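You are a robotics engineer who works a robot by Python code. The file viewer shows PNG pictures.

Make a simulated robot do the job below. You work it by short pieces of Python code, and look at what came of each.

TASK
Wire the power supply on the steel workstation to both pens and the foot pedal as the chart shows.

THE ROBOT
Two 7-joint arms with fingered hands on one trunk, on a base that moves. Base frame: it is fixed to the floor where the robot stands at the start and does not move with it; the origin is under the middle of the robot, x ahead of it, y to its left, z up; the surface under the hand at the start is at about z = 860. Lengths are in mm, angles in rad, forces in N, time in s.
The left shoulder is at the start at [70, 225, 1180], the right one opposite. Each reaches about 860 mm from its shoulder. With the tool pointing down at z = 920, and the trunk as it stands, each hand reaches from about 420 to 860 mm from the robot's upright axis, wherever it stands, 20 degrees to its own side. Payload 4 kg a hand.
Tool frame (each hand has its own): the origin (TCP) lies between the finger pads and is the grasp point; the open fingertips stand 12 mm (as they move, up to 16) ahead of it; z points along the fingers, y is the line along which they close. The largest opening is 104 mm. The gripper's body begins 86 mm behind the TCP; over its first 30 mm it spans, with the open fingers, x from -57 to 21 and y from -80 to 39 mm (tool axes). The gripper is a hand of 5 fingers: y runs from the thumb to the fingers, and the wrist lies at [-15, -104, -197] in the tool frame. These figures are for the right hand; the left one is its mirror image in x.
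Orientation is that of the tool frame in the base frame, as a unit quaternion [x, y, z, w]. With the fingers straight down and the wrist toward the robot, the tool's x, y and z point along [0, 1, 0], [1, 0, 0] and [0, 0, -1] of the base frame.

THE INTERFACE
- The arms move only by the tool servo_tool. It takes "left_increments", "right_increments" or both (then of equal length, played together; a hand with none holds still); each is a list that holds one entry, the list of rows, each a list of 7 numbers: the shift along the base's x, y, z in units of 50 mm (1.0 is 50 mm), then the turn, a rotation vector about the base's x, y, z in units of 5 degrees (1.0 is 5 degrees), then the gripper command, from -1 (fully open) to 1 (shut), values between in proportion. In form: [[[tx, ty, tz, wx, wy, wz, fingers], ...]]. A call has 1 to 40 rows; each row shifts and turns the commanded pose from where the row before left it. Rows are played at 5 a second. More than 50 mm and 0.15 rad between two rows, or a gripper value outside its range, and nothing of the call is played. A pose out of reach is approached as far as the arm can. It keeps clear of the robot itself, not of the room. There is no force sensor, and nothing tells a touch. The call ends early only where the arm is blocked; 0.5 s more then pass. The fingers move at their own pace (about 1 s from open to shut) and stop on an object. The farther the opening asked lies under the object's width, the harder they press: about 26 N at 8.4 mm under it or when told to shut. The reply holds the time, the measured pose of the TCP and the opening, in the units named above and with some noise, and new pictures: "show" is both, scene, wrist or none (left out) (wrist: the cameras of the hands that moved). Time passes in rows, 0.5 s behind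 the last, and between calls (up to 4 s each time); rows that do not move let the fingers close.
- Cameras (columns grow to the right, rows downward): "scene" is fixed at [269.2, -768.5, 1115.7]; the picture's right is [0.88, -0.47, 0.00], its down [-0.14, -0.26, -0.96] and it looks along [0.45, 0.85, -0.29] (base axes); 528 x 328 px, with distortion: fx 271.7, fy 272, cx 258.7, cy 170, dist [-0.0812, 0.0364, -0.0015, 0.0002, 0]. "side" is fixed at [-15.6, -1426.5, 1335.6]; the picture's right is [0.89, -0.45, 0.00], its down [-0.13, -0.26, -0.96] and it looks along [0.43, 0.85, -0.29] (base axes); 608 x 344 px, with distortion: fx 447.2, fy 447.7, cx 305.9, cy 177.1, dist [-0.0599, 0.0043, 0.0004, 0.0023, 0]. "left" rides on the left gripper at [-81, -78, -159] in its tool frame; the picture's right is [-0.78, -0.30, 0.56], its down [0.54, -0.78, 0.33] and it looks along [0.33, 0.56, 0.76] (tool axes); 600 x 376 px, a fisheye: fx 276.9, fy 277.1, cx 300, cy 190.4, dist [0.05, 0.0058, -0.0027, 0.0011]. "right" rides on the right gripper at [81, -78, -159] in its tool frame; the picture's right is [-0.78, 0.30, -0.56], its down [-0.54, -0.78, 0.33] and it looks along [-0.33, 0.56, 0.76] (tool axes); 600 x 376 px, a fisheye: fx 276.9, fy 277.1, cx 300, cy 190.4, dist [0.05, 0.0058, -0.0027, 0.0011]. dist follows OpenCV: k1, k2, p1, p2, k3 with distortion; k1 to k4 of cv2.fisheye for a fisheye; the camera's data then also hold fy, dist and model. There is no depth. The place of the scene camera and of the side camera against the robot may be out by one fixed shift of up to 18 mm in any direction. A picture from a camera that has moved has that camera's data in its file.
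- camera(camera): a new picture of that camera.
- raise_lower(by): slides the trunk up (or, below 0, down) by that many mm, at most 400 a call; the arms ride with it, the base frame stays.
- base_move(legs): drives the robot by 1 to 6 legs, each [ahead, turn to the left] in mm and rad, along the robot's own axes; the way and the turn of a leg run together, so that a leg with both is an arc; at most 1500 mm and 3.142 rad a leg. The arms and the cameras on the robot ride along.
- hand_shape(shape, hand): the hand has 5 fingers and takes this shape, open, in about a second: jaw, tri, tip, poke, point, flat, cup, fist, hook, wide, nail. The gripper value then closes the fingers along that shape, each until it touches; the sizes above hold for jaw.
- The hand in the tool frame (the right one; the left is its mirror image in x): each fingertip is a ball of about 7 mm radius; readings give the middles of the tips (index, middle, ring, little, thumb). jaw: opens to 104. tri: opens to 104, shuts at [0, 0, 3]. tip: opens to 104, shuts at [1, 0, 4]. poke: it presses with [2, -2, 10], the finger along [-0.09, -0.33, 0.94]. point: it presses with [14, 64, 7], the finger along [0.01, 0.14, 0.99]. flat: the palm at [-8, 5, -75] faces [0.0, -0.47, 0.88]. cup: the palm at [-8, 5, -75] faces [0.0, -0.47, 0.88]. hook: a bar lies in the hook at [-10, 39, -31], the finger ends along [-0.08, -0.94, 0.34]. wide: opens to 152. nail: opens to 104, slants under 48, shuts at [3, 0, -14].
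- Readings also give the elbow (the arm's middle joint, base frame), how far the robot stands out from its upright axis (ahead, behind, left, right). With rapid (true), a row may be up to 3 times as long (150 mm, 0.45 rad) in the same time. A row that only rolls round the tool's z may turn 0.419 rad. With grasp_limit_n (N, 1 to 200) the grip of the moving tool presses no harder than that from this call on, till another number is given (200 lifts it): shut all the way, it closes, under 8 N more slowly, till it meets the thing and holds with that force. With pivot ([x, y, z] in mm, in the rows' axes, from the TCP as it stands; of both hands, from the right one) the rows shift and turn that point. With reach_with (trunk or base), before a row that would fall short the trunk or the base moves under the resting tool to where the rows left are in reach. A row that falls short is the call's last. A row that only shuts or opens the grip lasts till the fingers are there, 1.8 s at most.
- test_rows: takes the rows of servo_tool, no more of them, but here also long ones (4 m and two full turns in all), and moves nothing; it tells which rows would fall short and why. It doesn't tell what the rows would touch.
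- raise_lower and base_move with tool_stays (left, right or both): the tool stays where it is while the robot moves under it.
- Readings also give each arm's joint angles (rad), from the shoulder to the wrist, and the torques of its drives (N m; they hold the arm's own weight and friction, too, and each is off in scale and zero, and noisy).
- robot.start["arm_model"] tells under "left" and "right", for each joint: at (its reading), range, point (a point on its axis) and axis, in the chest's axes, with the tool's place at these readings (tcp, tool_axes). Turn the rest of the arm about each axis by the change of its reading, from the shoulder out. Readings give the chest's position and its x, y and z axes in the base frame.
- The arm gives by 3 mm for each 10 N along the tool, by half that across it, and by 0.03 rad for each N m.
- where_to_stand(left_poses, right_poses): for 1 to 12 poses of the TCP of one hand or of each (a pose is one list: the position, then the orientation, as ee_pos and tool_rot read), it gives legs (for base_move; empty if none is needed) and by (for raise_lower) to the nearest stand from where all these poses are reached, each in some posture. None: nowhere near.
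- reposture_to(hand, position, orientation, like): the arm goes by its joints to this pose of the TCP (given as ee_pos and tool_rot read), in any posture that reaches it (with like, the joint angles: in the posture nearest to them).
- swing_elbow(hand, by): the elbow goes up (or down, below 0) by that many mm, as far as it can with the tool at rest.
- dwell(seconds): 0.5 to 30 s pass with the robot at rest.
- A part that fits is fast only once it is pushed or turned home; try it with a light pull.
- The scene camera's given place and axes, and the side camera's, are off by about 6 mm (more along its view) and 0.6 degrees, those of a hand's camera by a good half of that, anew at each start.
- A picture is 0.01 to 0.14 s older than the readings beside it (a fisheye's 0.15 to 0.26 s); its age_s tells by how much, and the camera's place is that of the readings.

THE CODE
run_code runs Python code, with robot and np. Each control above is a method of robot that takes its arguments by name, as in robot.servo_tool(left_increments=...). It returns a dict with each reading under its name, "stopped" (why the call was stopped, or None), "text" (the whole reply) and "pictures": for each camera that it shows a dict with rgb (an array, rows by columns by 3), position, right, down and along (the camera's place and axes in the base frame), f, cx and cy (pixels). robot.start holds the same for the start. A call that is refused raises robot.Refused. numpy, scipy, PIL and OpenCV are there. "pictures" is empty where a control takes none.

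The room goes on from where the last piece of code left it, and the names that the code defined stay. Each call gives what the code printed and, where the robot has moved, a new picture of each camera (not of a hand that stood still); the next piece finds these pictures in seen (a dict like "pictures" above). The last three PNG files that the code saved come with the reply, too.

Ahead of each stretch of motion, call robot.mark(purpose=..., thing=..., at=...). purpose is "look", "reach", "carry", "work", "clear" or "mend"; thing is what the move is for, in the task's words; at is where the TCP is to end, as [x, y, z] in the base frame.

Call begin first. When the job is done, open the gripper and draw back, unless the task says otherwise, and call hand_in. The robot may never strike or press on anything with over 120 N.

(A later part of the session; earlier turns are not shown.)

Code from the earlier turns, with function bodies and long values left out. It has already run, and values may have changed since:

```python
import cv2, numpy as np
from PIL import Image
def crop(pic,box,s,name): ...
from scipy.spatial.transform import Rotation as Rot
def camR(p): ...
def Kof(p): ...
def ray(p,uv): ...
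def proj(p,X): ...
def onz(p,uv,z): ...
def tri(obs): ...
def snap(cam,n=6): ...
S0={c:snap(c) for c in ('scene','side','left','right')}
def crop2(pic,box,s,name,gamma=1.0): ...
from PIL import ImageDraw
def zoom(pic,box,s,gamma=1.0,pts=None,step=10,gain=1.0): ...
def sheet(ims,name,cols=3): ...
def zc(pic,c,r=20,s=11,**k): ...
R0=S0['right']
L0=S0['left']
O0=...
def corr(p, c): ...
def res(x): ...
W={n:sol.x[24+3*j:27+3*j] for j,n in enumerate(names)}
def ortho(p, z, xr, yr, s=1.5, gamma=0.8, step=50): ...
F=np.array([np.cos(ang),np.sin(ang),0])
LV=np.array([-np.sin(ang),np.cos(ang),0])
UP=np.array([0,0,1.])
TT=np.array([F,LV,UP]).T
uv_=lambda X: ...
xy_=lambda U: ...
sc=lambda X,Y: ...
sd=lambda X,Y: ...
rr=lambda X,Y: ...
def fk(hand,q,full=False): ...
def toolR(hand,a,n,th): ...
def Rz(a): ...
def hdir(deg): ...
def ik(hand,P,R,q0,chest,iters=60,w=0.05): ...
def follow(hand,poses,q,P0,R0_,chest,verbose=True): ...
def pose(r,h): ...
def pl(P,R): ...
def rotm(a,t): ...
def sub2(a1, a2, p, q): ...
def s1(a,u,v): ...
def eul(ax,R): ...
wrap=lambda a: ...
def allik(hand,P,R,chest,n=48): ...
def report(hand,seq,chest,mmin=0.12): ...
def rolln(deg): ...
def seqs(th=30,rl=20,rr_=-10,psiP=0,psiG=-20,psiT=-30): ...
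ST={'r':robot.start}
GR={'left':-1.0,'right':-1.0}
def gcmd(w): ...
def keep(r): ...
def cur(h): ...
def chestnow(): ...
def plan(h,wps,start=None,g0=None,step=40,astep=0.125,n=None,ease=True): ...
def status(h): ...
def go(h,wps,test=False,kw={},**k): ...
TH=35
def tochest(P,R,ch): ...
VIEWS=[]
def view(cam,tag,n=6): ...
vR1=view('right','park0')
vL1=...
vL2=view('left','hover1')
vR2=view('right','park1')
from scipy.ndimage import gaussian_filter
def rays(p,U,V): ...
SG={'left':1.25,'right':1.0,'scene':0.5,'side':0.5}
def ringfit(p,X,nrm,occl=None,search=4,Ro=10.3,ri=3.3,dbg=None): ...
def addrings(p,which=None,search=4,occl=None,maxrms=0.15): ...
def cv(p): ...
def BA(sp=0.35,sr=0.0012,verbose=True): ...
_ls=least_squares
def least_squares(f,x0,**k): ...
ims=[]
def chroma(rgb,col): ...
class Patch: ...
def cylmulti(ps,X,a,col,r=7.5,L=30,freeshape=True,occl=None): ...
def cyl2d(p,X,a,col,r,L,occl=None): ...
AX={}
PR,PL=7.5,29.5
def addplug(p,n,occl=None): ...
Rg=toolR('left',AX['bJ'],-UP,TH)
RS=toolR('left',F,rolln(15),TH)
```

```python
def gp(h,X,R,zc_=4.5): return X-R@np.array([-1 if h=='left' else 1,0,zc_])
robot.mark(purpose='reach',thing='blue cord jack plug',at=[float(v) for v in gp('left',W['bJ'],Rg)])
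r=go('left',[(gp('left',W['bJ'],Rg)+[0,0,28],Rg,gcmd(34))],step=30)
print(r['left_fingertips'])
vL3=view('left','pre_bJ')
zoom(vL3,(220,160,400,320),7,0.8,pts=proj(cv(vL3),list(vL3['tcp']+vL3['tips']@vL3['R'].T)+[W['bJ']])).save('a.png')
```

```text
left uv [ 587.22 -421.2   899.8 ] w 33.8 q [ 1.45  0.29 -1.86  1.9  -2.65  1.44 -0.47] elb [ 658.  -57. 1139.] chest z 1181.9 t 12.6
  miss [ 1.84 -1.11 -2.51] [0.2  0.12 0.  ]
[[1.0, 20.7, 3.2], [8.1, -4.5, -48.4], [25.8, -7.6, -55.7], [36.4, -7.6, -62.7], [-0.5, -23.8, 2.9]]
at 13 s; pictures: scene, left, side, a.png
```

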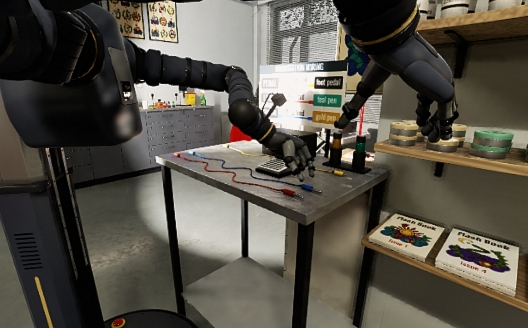

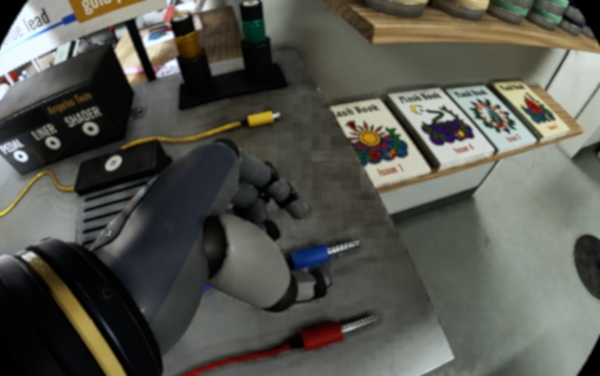

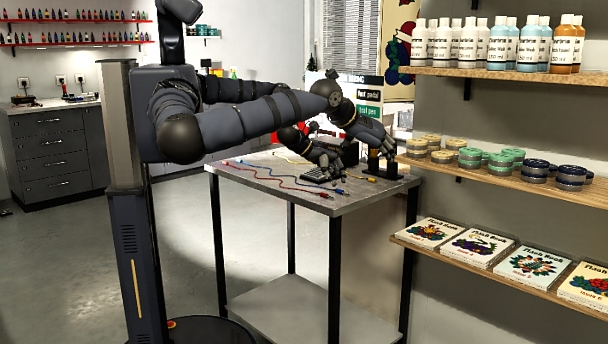

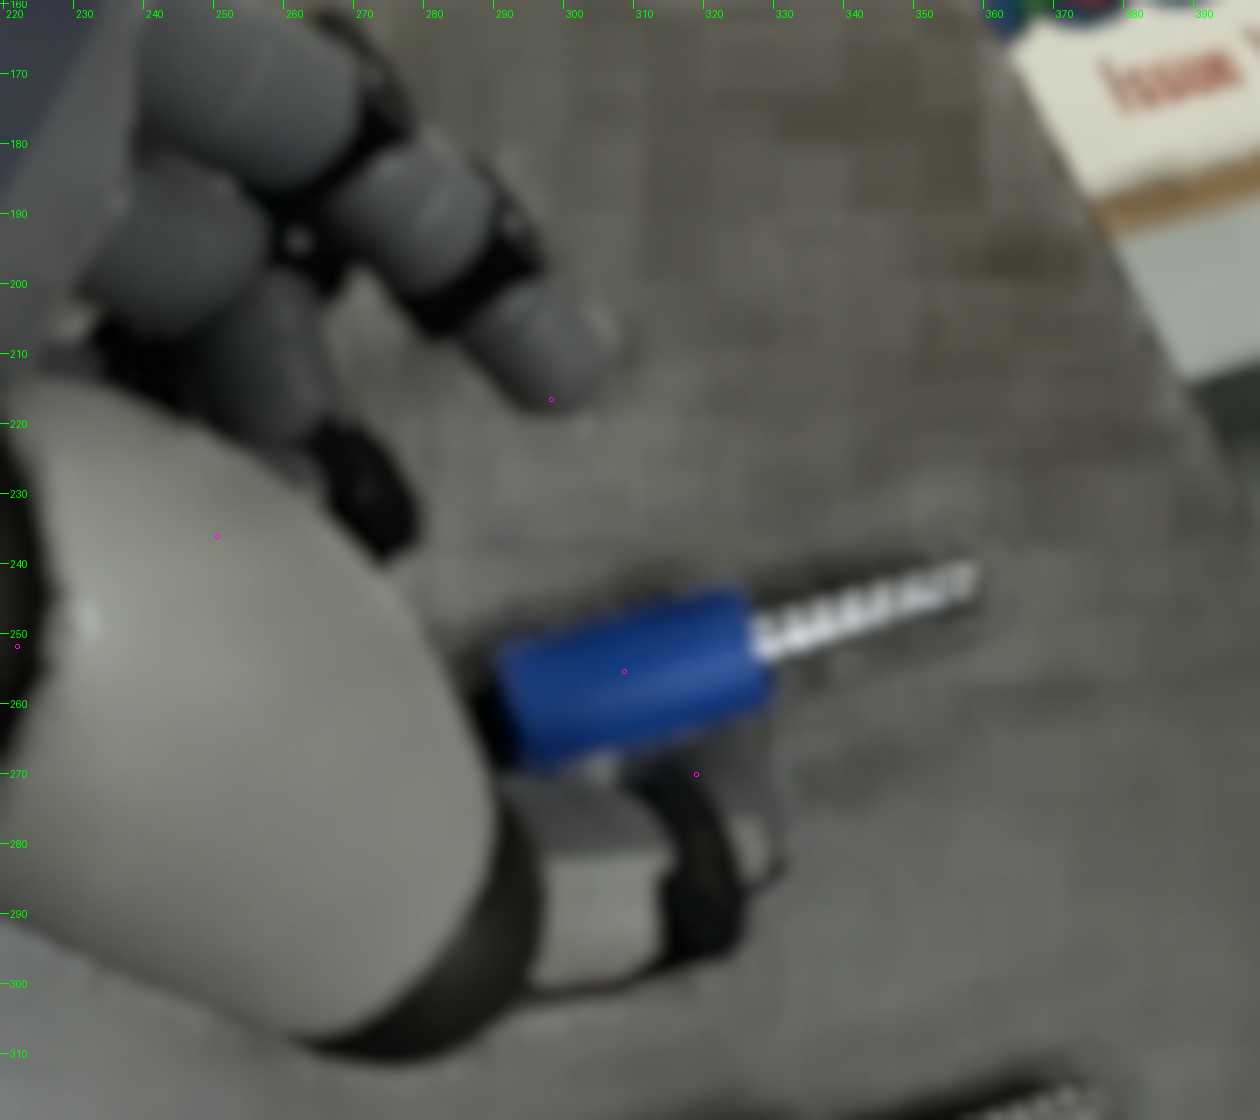

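```python
addrings(vL3,['sP','sL','sS','ped','gold'])
for n in ('bJ','rJ','yR'): addplug(vL3,n)
BA()
print(uv_(vL3['tcp']),uv_(vL3['tcp']+vL3['dv'][:3]))
for p in VIEWS: print(p['cam'],p['tag'],(p['position']-p['tcp'])@p['R'],np.degrees(Rot.from_matrix(p['R'].T@camR(p)).as_rotvec()))
print(ST['r']['left_tool_rot'])
```

```text
left pre_bJ sP [ 20.07 155.73] [1.04 1.07] rms 0.048 
left pre_bJ sL [ 52.33 142.33] [1.06 1.1 ] rms 0.046 
left pre_bJ sS [ 90.15 128.16] [1.08 1.22] rms 0.052 
left pre_bJ ped [112.96 162.52] [1.26 1.29] rms 0.052 
left pre_bJ gold [179.47  15.78] [0.82 1.18] rms 0.321 REJ
left pre_bJ bJ [309.76 256.75] [0.98 1.36] 0.082 [-0.02 -1.   -0.01]
left pre_bJ rJ [321.16 335.32] [0.83 0.91] 0.079 [-0. -1. -0.]
left pre_bJ yR [259.79 118.75] [0.6  2.09] 0.051 [ 0.01 -1.    0.  ]
cost 41.3 n 108
right [-0.87  0.15  1.55] [ 0.23  0.14 -0.01] +- [0.98 1.35 1.27] [0.13 0.09 0.08]
left [-2.54 -0.56 -0.62] [-0.44 -0.09 -0.01] +- [0.85 1.17 1.22] [0.12 0.09 0.07]
bJ [ 584.98 -424.11  870.86] +- [1.28 0.86 1.09]
gold [ 852.41 -350.51  976.73] +- [1.5  0.92 1.13]
ped [ 709.3  -263.66  905.44] +- [1.32 0.92 1.12]
rJ [ 524.11 -414.2   870.4 ] +- [1.23 0.86 1.09]
sL [ 792.47 -148.54  898.25] +- [1.31 0.96 1.23]
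sP [792.39 -86.77 898.25] +- [1.31 1.01 1.23]
sS [ 792.56 -210.31  898.26] +- [1.33 0.94 1.23]
teal [ 852.5  -434.04  976.73] +- [1.6  0.95 1.13]
yR [ 761.17 -418.39  869.01] +- [1.46 0.91 1.16]
left start [ 0.17 -0.03  0.11] [-0.05 -0.05  0.06] {'sP': (0.1, 0.1), 'sL': (-0.0, -0.1), 'sS': (-0.0, 0.0), 'ped': (-0.2, -0.1)}
right start [0.05 0.1  0.39] [ 0.06 -0.05  0.02] {'sP': (-0.1, -0.1), 'sL': (-0.0, -0.2), 'sS': (0.0, -0.1), 'ped': (0.1, -0.0), 'gold': (-0.0, -0.1), 'teal': (-0.1, 0.2), 'bJ': (0.2, 0.3), 'rJ': (0.1, -0.0), 'yR': (-0.1, -0.0)}
right park0 [-0.21  0.7  -0.21] [-0.    0.09  0.01] {'sP': (0.1, 0.0), 'sL': (0.1, -0.0), 'sS': (0.1, 0.0), 'ped': (0.0, 0.0), 'gold': (0.0, 0.0), 'teal': (-0.1, -0.1), 'bJ': (-0.1, 0.0), 'rJ': (-0.3, -0.0), 'yR': (0.1, 0.2)}
left hover0 [-0.83 -0.41 -0.59] [-0.    0.27 -0.18] {'sP': (0.0, 0.0), 'sL': (0.0, 0.0), 'sS': (-0.0, 0.0), 'ped': (0.0, 0.0), 'gold': (0.0, -0.0), 'bJ': (-0.0, 0.1), 'rJ': (0.0, 0.0), 'yR': (-0.0, 0.2)}
left hover1 [ 0.35 -0.08 -0.12] [-0.02  0.    0.02] {'sP': (-0.0, -0.1), 'sL': (-0.0, 0.1), 'sS': (0.1, 0.1), 'gold': (0.1, 0.1), 'bJ': (-0.0, -0.2)}
right park1 [ 0.07 -0.47 -0.18] [-0.07 -0.01 -0.01] {'ped': (-0.1, 0.0), 'teal': (0.1, -0.1), 'bJ': (0.1, -0.0), 'rJ': (0.2, -0.0), 'yR': (-0.2, 0.1)}
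left pre_bJ [0.17 0.24 0.67] [ 0.03 -0.08  0.02] {'sP': (-0.0, -0.0), 'sL': (-0.0, 0.0), 'sS': (-0.0, 0.0), 'ped': (-0.0, 0.1), 'bJ': (-0.1, -0.0), 'rJ': (0.0, 0.0), 'yR': (0.1, -0.4)}
[ 587.22 -421.2   899.8 ] [ 587.45 -421.01  900.47]
left start [ -81.59  -77.32 -157.9 ] [ -38.64  -38.42 -143.53]
right start [  81.68  -77.68 -158.13] [-38.52  38.37 143.68]
right park0 [  82.69  -78.49 -159.04] [-38.48  38.31 143.66]
left hover0 [ -81.98  -78.36 -158.09] [ -38.49  -38.53 -143.55]
left hover1 [ -81.5   -77.23 -156.75] [ -38.5   -38.34 -143.75]
right park1 [  81.82  -77.26 -158.8 ] [-38.42  38.5  143.65]
left pre_bJ [ -82.93  -78.54 -158.09] [ -38.78  -38.42 -143.76]
[0.562, 0.771, -0.177, 0.241]
at 13 s; pictures: none, as the robot has not moved
```

```python
def gp(h,X,R,zc_=3.7): return X-R@np.array([-.7 if h=='left' else .7,0,zc_])
def best(p): return p['tcp']+p.get('dv',np.zeros(6))[:3]
Rg=toolR('left',-LV,-UP,TH)
tgt=gp('left',np.r_[W['bJ'][:2],869.8],Rg)
r=go('left',[(tgt,Rg,None)],start=(best(vL3),cur('left')[1]),step=12)
print(r['left_fingertips'],r['left_joint torques'])
vL4=view('left','at_bJ')
zoom(vL4,(220,160,400,320),7,0.8,pts=proj(cv(vL4),list(vL4['tcp']+vL4['tips']@vL4['R'].T)+[W['bJ']])).save('a.png')
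vs_=snap('scene'); zoom(vs_,(260,140,350,210),12,0.7).save('b.png')
```

```text
left uv [ 583.82 -421.73  872.2 ] w 34.7 q [ 1.41  0.28 -1.9   1.87 -2.72  1.41 -0.45] elb [ 654.  -59. 1125.] chest z 1181.9 t 13.7
  miss [-1.17 -0.32 -0.23] [-0.05 -0.14  0.2 ]
[[-0.1, 23.8, 4.4], [8.4, -4.1, -46.9], [25.3, -6.7, -55.8], [37.4, -8.2, -60.9], [-0.2, -24.3, 3.6]] [15.29, -0.16, 5.79, 1.37, -0.77, 0.15, -0.11]
at 14 s; pictures: scene, left, side, a.png, b.png
```

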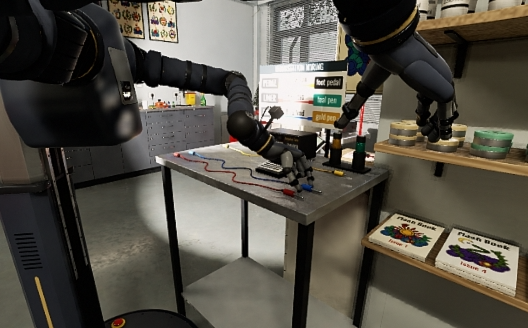

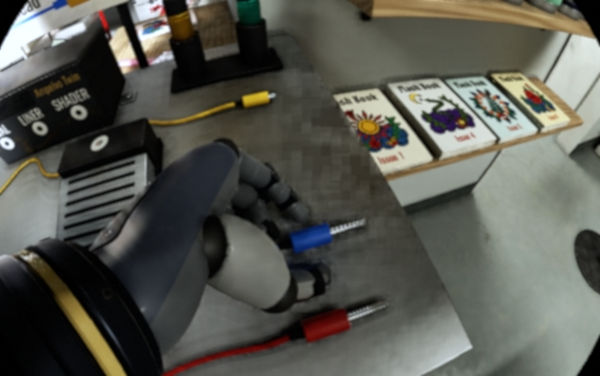

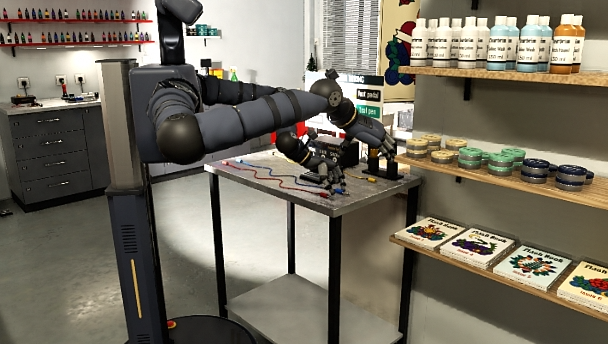

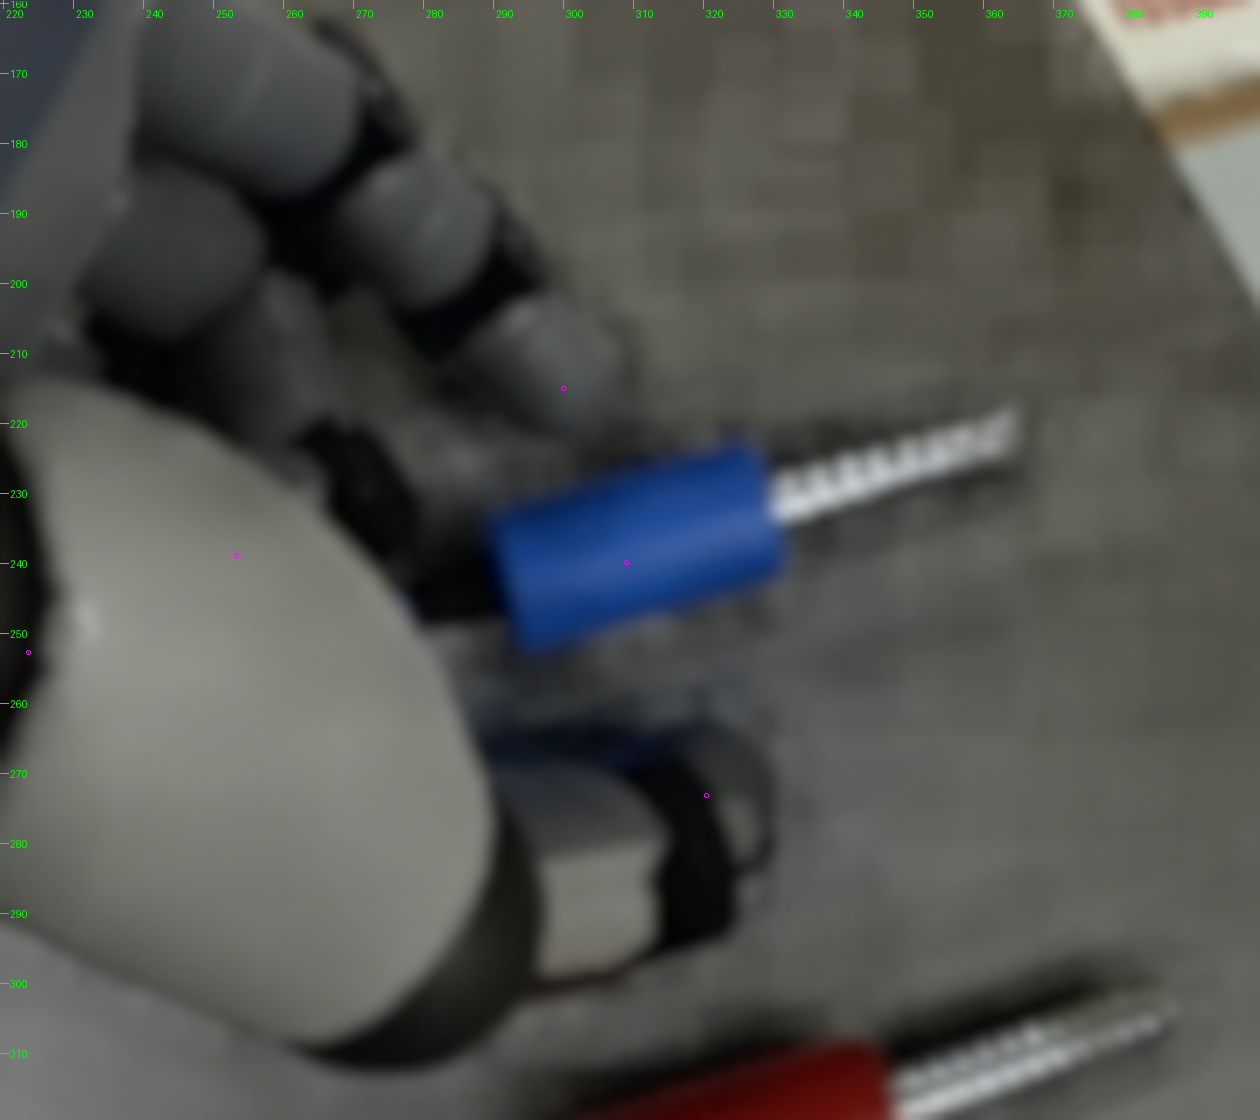

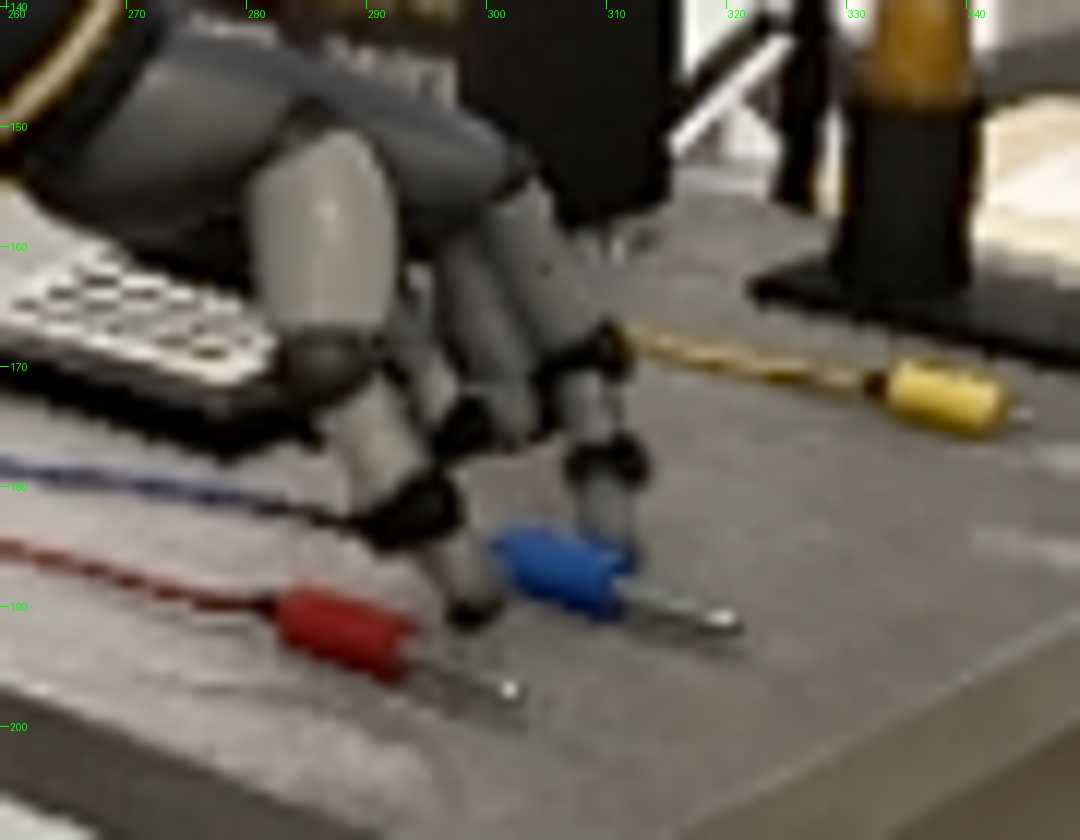

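```python
addrings(vL4,['sL','sS','ped'])
for n in ('bJ','rJ','yR'): addplug(vL4,n)
BA(sp=0.6,sr=0.002)
print(uv_(best(vL4)), uv_(best(vL4)+vL4['R']@[0,24,3.7]),uv_(best(vL4)+vL4['R']@[0,-24,3.7]))
p=vL4;print((p['position']-p['tcp'])@p['R'])
```

```text
left at_bJ sL [ 39.32 127.95] [ 1.49 -0.31] rms 0.043 
left at_bJ sS [ 78.21 112.03] [ 1.49 -0.3 ] rms 0.045 
left at_bJ ped [ 98.81 142.67] [ 1.72 -0.55] rms 0.055 
left at_bJ bJ [309.75 237.7 ] [ 0.72 -2.12] 0.08 [ 0.02 -1.    0.  ]
left at_bJ rJ [324.74 324.45] [ 1.19 -3.15] 0.09 [ 0.01 -1.    0.  ]
left at_bJ yR [255.03  99.38] [ 0.71 -0.17] 0.052 [ 0.01 -1.    0.  ]
cost 31.3 n 120
right [ 0.18 -0.01  1.79] [0.24 0.09 0.  ] +- [1.11 1.41 1.4 ] [0.14 0.1  0.1 ]
left [-1.93 -0.05 -0.62] [-0.33 -0.12  0.01] +- [1.04 1.23 1.37] [0.14 0.1  0.09]
bJ [ 585.49 -424.89  870.26] +- [1.44 1.06 1.32]
gold [ 853.12 -351.21  976.51] +- [1.71 1.14 1.4 ]
ped [ 709.82 -264.23  905.06] +- [1.5  1.13 1.35]
rJ [ 524.52 -415.08  869.75] +- [1.38 1.06 1.31]
sL [ 793.18 -148.97  897.98] +- [1.54 1.2  1.48]
sP [793.09 -87.11 897.98] +- [1.54 1.25 1.48]
sS [ 793.28 -210.83  897.98] +- [1.56 1.16 1.47]
teal [ 853.18 -434.83  976.5 ] +- [1.8  1.16 1.4 ]
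yR [ 761.89 -419.15  868.55] +- [1.66 1.12 1.43]
left start [0.28 0.05 0.09] [-0.05 -0.06  0.15] {'sP': (0.1, 0.1), 'sL': (-0.0, -0.1), 'sS': (-0.0, 0.0), 'ped': (-0.1, -0.1)}
right start [-0.1   0.09  0.46] [ 0.09 -0.03  0.03] {'sP': (-0.1, 0.0), 'sL': (0.0, -0.2), 'sS': (0.0, -0.1), 'ped': (0.1, 0.0), 'gold': (-0.0, -0.1), 'teal': (-0.1, 0.2), 'bJ': (0.1, 0.2), 'rJ': (0.0, -0.0), 'yR': (-0.1, -0.1)}
right park0 [-0.29  0.89 -0.26] [-0.03  0.08 -0.03] {'sP': (0.0, 0.0), 'sL': (0.1, -0.0), 'sS': (0.1, 0.0), 'ped': (0.0, 0.0), 'gold': (0.0, -0.0), 'teal': (-0.1, -0.1), 'bJ': (-0.1, 0.0), 'rJ': (-0.2, -0.0), 'yR': (0.1, 0.2)}
left hover0 [-0.75 -0.59 -0.7 ] [-0.01  0.3  -0.15] {'sP': (0.0, 0.0), 'sL': (0.0, 0.0), 'sS': (-0.0, 0.0), 'ped': (-0.0, 0.0), 'gold': (0.0, -0.0), 'bJ': (-0.0, 0.1), 'rJ': (0.1, -0.0), 'yR': (-0.0, 0.1)}
left hover1 [ 0.92 -0.26 -0.32] [-0.02  0.03  0.03] {'sP': (-0.1, -0.1), 'sL': (-0.0, 0.0), 'sS': (0.0, 0.0), 'gold': (0.1, 0.1), 'bJ': (-0.0, -0.2)}
right park1 [ 0.31 -0.83 -0.28] [-0.09 -0.05  0.  ] {'ped': (-0.1, 0.0), 'teal': (0.1, -0.1), 'bJ': (0.1, -0.0), 'rJ': (0.2, -0.1), 'yR': (-0.3, 0.1)}
left pre_bJ [0.77 0.09 0.53] [-0.01 -0.11  0.03] {'sP': (-0.0, -0.1), 'sL': (0.0, 0.0), 'sS': (0.0, 0.0), 'ped': (-0.0, 0.1), 'bJ': (-0.1, -0.0), 'rJ': (0.1, -0.0), 'yR': (0.1, -0.2)}
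left at_bJ [-1.3   0.51  0.47] [ 0.05 -0.05 -0.06] {'sL': (-0.0, 0.0), 'sS': (-0.0, 0.0), 'ped': (0.0, -0.1), 'bJ': (0.1, 0.0), 'rJ': (-0.1, 0.1), 'yR': (0.0, -0.1)}
[ 582.72 -420.87  872.67] [ 606.74 -422.91  869.7 ] [ 558.74 -423.08  869.58]
[ -82.27  -77.89 -158.86]
at 14 s; pictures: none, as the robot has not moved
```

```python
def rows(h,rr,**kw):
    r=keep(robot.servo_tool(**{h+'_increments':[[[float(v) for v in x] for x in rr]]},**kw)); GR[h]=rr[-1][6]; status(h); return r
d=xy_([2.4,-0.8,0.2])
r=rows('left',[[*(d/50),0,0,0,gcmd(26)],[0,0,0,0,0,0,1],[0,0,0,0,0,0,1]])
print(r['left_fingertips'],r['left_joint torques'])
vL5=view('left','hold_bJ')
zoom(vL5,(250,180,390,300),9,0.8,pts=proj(cv(vL5),list(vL5['tcp']+vL5['tips']@vL5['R'].T)+[W['bJ']])).save('a.png')
vs_=snap('scene'); zoom(vs_,(260,140,350,210),12,0.7).save('b.png')
```

```text
left uv [ 585.27 -421.75  872.6 ] w 9.0 q [ 1.41  0.28 -1.9   1.86 -2.72  1.41 -0.45] elb [ 654.  -57. 1124.] chest z 1181.9 t 15.8
[[-0.6, 8.6, 2.9], [9.3, -3.7, -53.6], [25.1, -6.9, -60.5], [36.7, -7.8, -66.8], [0.3, -13.1, 1.3]] [15.04, -0.29, 5.53, 1.16, -0.69, 0.23, -0.12]
at 16 s; pictures: scene, left, side, a.png, b.png
```

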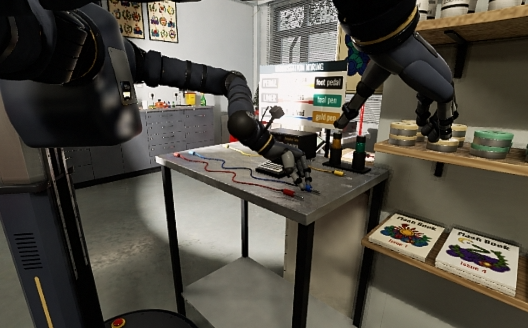

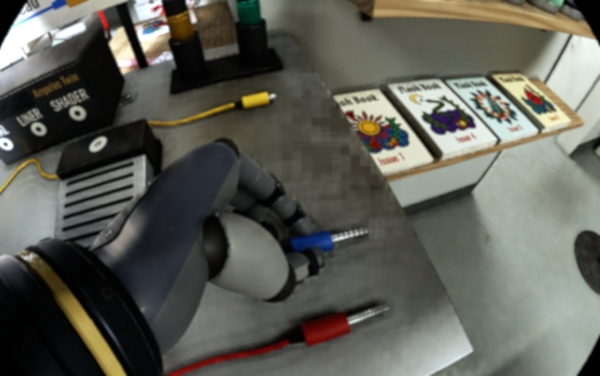

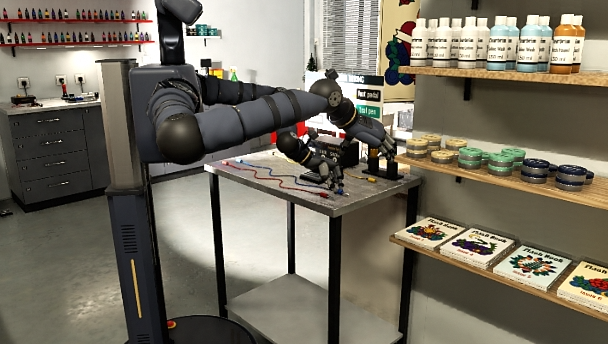

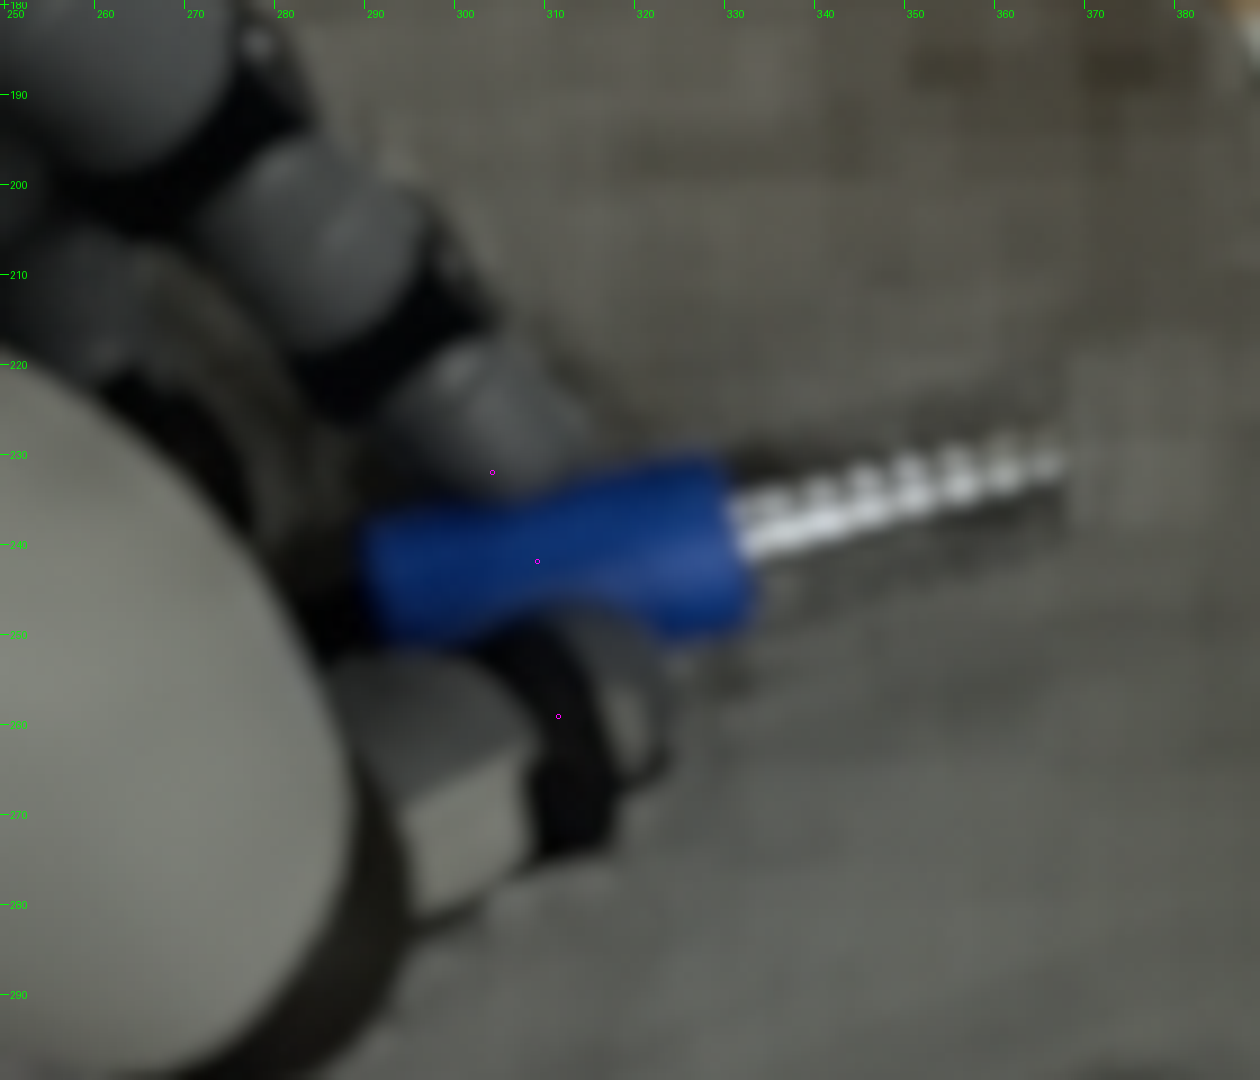

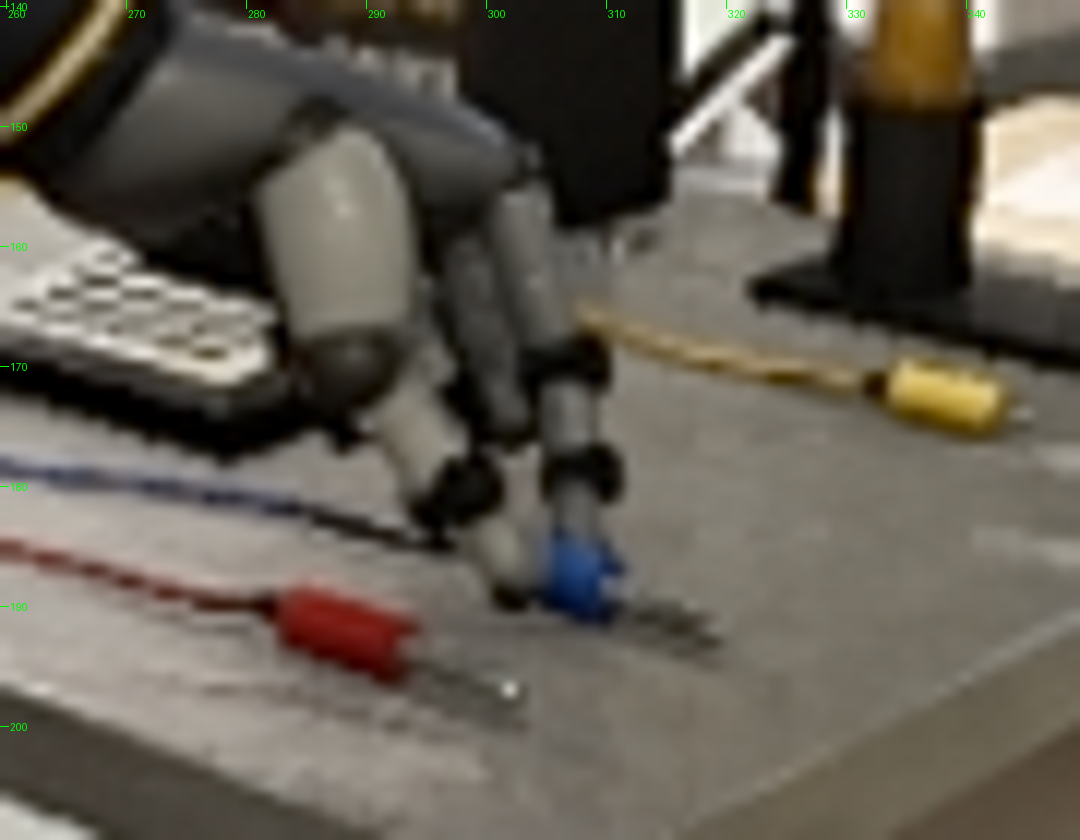

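```python
def occ(circles=(),polys=()):
    from matplotlib.path import Path
    def f(u,v):
        m=np.zeros(u.shape,bool)
        for (a,b,r) in circles: m|=np.hypot(u-a,v-b)<r
        return m
    return f
def occ(circles):
    def f(u,v):
        m=np.zeros(u.shape,bool)
        for (a,b,r) in circles: m|=np.hypot(u-a,v-b)<r
        return m
    return f
oc=occ([(305.5,226,12.5),(313,258,14),(297,264,15)])
addrings(vL5,['sL','sS','ped'])
for n in ('rJ','yR'): addplug(vL5,n)
BA(sp=0.7,sr=0.002,verbose=2)
def outline(p,X,a,Lp=28,rp=3.2):
    d=X-p['position']; e=np.cross(d,a); e/=np.linalg.norm(e); pts=[]
    for t in np.linspace(-PL/2,PL/2,9): pts+=[X+a*t+e*PR,X+a*t-e*PR]
    for t in np.linspace(PL/2,PL/2+Lp,8): pts+=[X+a*t+e*rp,X+a*t-e*rp]
    pts.append(X+a*(PL/2+Lp)); return proj(p,pts)
def onplane(p,X,a,z):
    o=p['position']; X2=o+(X-o)*(z-o[2])/(X[2]-o[2]); n=np.cross(X-o,a); a2=np.cross(n,UP); a2/=np.linalg.norm(a2); return X2,a2*np.sign(a2@a)
uv,e,u=cyl2d(vL5,W['bJ']-3*F,-LV,'b',PR,PL,oc); pc=cv(vL5); Xb,ab=onplane(pc,u[0],u[1],W['bJ'][2]); print(uv,e,uv_(Xb),uv_(ab))
def tool(p):
    d=p.get('dv',np.zeros(6)); return p['tcp']+d[:3],Rot.from_rotvec(d[3:]).as_matrix()@p['R']
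Pt,Rt=tool(vL5); print('in tool',(Xb-Pt)@Rt,ab@Rt)
zoom(vL5,(270,205,390,275),10,0.8,pts=outline(pc,Xb,ab)).save('a.png')
robot.mark(purpose='carry',thing='blue cord jack plug to SHADER',at=[float(v) for v in W['sS']-45*F])
P,R=cur('left')
r=go('left',[(P+[0,0,25],None,None,15),(P+xy_([5,15,65]),None,None,25)])
vL6=view('left','lift_bJ')
zoom(vL6,(270,205,390,275),10,0.8,pts=outline(pc,Xb,ab)).save('b.png')
```

```text
left hold_bJ sL [ 38.09 128.62] [ 1.54 -0.96] rms 0.042 
left hold_bJ sS [ 77.04 112.66] [ 1.53 -0.87] rms 0.044 
left hold_bJ ped [ 97.45 143.79] [ 1.58 -1.05] rms 0.055 
left hold_bJ rJ [324.8  328.16] [ 0.62 -2.  ] 0.084 [-0. -1. -0.]
left hold_bJ yR [254.79 100.11] [ 0.99 -0.42] 0.048 [ 0.01 -1.    0.  ]
cost 30.8 n 130
right [ 0.48 -0.03  1.79] [ 0.25  0.09 -0.  ] +- [1.14 1.43 1.43] [0.14 0.11 0.1 ]
left [-1.75  0.18 -0.81] [-0.31 -0.15 -0.01] +- [1.05 1.23 1.41] [0.14 0.1  0.09]
bJ [ 585.68 -425.17  870.12] +- [1.47 1.08 1.36]
gold [ 853.44 -351.41  976.52] +- [1.73 1.16 1.43]
ped [ 710.04 -264.4   904.98] +- [1.53 1.15 1.39]
rJ [ 524.66 -415.37  869.61] +- [1.41 1.08 1.35]
sL [ 793.49 -149.05  897.88] +- [1.57 1.23 1.51]
sP [793.38 -87.14 897.88] +- [1.57 1.29 1.52]
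sS [ 793.61 -210.96  897.89] +- [1.59 1.19 1.51]
teal [ 853.5  -435.08  976.51] +- [1.82 1.18 1.43]
yR [ 762.2  -419.4   868.45] +- [1.68 1.14 1.47]
left at_bJ [-0.88  0.4   0.45] [ 0.04 -0.04 -0.09] {'sL': (-0.0, 0.0), 'sS': (-0.0, 0.0), 'ped': (0.0, -0.1), 'bJ': (0.1, 0.0), 'rJ': (-0.1, 0.1), 'yR': (-0.0, -0.1)}
left hold_bJ [-0.87  0.45  0.28] [ 0.01 -0.02  0.09] {'sL': (-0.1, 0.0), 'sS': (-0.0, 0.0), 'ped': (0.0, -0.0), 'rJ': (-0.0, 0.0), 'yR': (0.0, -0.0)}
[310.56 244.24] 0.10592550277863372 [ 582.71 -424.68  870.12] [-0.06 -1.    0.  ]
in tool [-1.37 -1.88  4.32] [-0.82 -0.07  0.57]
left uv [ 591.09 -405.02  937.7 ] w 8.9 q [ 1.52  0.36 -1.82  1.99 -2.59  1.47 -0.51] elb [ 667.  -35. 1162.] chest z 1181.9 t 17.1
  miss [0.82 1.73 0.1 ]
at 17 s; pictures: scene, left, side, a.png, b.png
```

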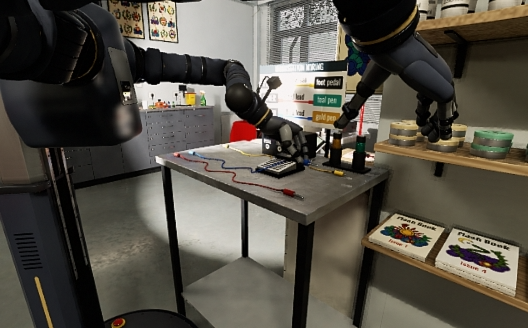

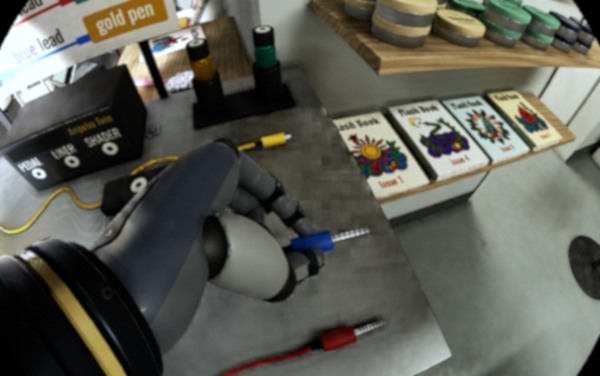

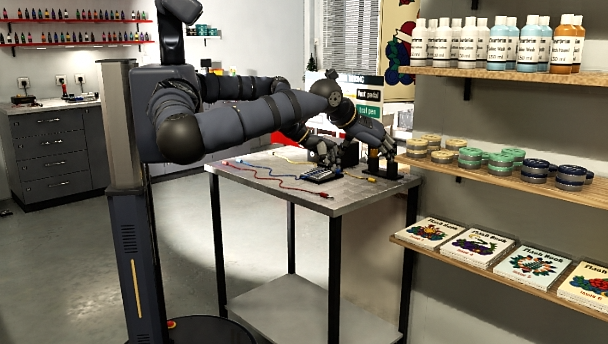

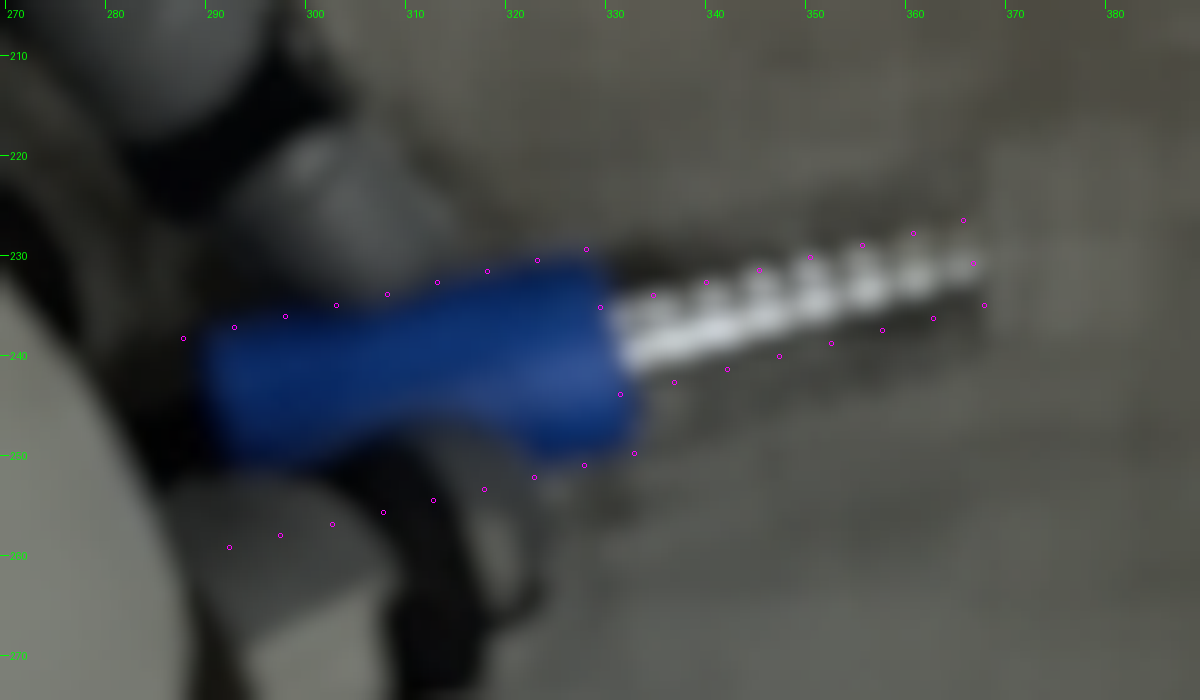

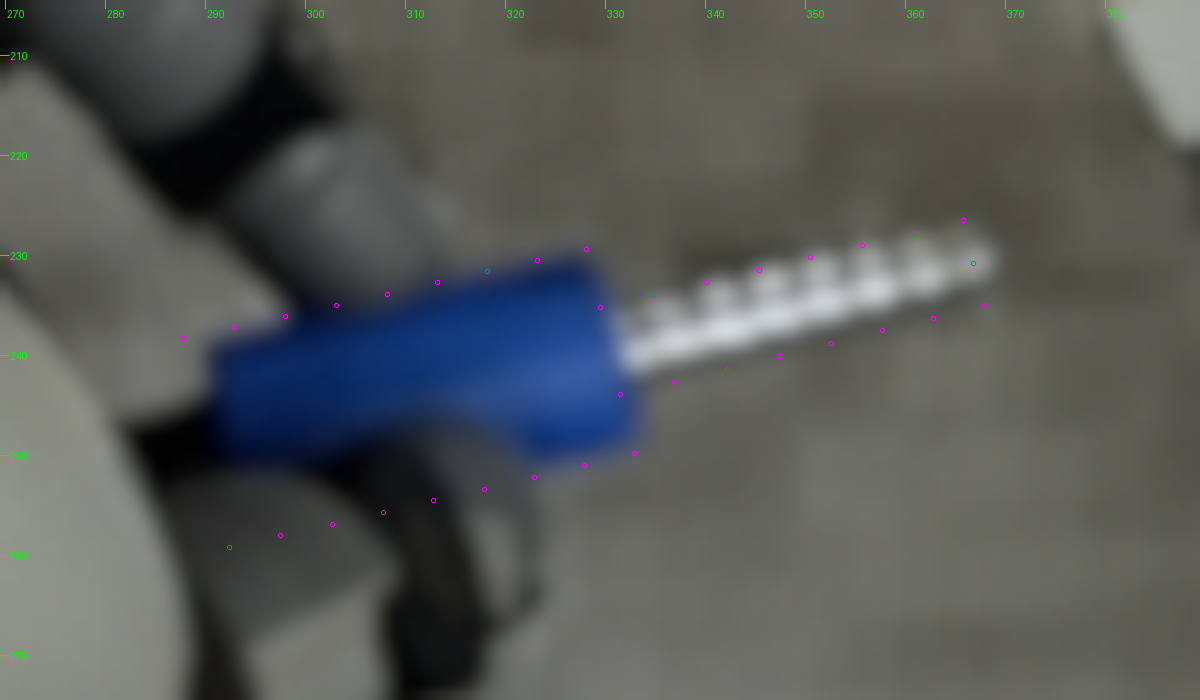

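```python
def orthoT(p,z,ur,vr,s=5,gamma=0.6,step=10,gain=1):
    us=np.arange(ur[1],ur[0],-1/s); vs=np.arange(vr[1],vr[0],-1/s); V,U=np.meshgrid(vs,us)
    uv=proj(p,np.c_[U.ravel(),V.ravel(),np.full(U.size,z)]@TT.T).astype(np.float32)
    a=cv2.remap(np.asarray(p['rgb'],np.float32),uv[:,0].reshape(U.shape),uv[:,1].reshape(U.shape),cv2.INTER_CUBIC)
    im=Image.fromarray((255*np.clip(a*gain/255,0,1)**gamma).astype(np.uint8)); d=ImageDraw.Draw(im)
    for x in range(int(np.ceil(ur[0]/step)*step),int(ur[1]),step):
        for y in range(int(np.ceil(vr[0]/step)*step),int(vr[1]),step):
            u=(vr[1]-y)*s;v=(ur[1]-x)*s; d.point([u,v],fill=(0,255,0))
        d.text((0,(ur[1]-x)*s-5),str(x),fill=(0,255,0))
    for y in range(int(np.ceil(vr[0]/step)*step),int(vr[1]),step): d.text(((vr[1]-y)*s-8,0),str(y),fill=(0,255,0))
    return im
sheet([orthoT(cv(p),W['ped'][2],(660,760),(-325,-195),gamma=0.5) for p in (vL4,vL1,R0,L0)],'a.png',2)
addrings(vL6,['sP','sL','sS','gold'])
for n in ('rJ','yR'): addplug(vL6,n)
BA(sp=0.7,sr=0.002,verbose=2)
def inhand(p,pref,col,oc,zt,X0,a0):
    """plug pose in the tool frame: outline from view p, depth from the table plane at the grasp view pref"""
    Pt,Rt=tool(p); uv,e,u=cyl2d(p,Pt+Rt@X0,Rt@a0,col,PR,PL,oc)
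    Xt=(u[0]-Pt)@Rt; at=u[1]@Rt; P2,R2=tool(pref); X,a=onplane(cv(pref),P2+R2@Xt,R2@at,zt)
    print('fit',uv,round(e,3)); return (X-P2)@R2,a@R2
X0_,a0_=np.array([-1.4,-1.9,4.3]),np.array([-.82,-.07,.57]); a0_/=np.linalg.norm(a0_)
Xh,ah=inhand(vL6,vL5,'b',oc,W['bJ'][2],X0_,a0_); print(Xh,ah)
Pt,Rt=tool(vL6); zoom(vL6,(270,205,390,275),10,0.8,pts=outline(cv(vL6),Pt+Rt@Xh,Rt@ah,30)).save('b.png')
```

```text
left lift_bJ sP [ 38.31 173.21] [-2.3  -1.71] rms 0.050 
left lift_bJ sL [ 71.4  160.98] [-2.26 -1.82] rms 0.048 
left lift_bJ sS [109.48 148.08] [-2.13 -1.89] rms 0.051 
left lift_bJ gold [195.31  41.02] [-1.28 -3.43] rms 0.318 REJ
left lift_bJ rJ [337.18 338.26] [-0.65  0.8 ] 0.063 [-0.02 -1.   -0.  ]
left lift_bJ yR [272.5  140.04] [-1.   -1.73] 0.037 [-0.01 -1.   -0.02]
cost 39.1 n 140
right [0.33 0.01 1.66] [0.27 0.09 0.01] +- [1.14 1.43 1.41] [0.14 0.1  0.1 ]
left [-1.83  0.23 -0.48] [-0.28 -0.14 -0.03] +- [1.06 1.22 1.39] [0.14 0.1  0.09]
bJ [ 585.77 -424.99  870.27] +- [1.45 1.09 1.35]
gold [ 853.46 -351.25  976.79] +- [1.71 1.16 1.42]
ped [ 710.1  -264.23  905.19] +- [1.51 1.15 1.38]
rJ [ 524.73 -415.18  869.77] +- [1.39 1.09 1.34]
sL [ 793.56 -148.92  898.15] +- [1.55 1.22 1.5 ]
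sP [793.44 -87.04 898.15] +- [1.55 1.28 1.5 ]
sS [ 793.68 -210.8   898.16] +- [1.56 1.18 1.5 ]
teal [ 853.55 -434.91  976.78] +- [1.8  1.17 1.42]
yR [ 762.36 -419.21  868.68] +- [1.66 1.14 1.46]
left hold_bJ [-1.07  0.59  0.63] [ 0.04 -0.05  0.08] {'sL': (-0.1, 0.0), 'sS': (-0.0, 0.0), 'ped': (0.0, -0.0), 'rJ': (-0.0, 0.0), 'yR': (0.0, -0.0)}
left lift_bJ [ 0.63 -0.59 -2.89] [-0.14  0.07  0.05] {'sP': (-0.0, 0.0), 'sL': (0.0, 0.1), 'sS': (0.0, 0.0), 'rJ': (-0.0, -0.1), 'yR': (0.1, 0.1)}
fit [310.75 244.75] 0.136
[-2.37 -3.45  5.26] [-0.82 -0.01  0.57]
at 17 s; pictures: a.png, b.png
```

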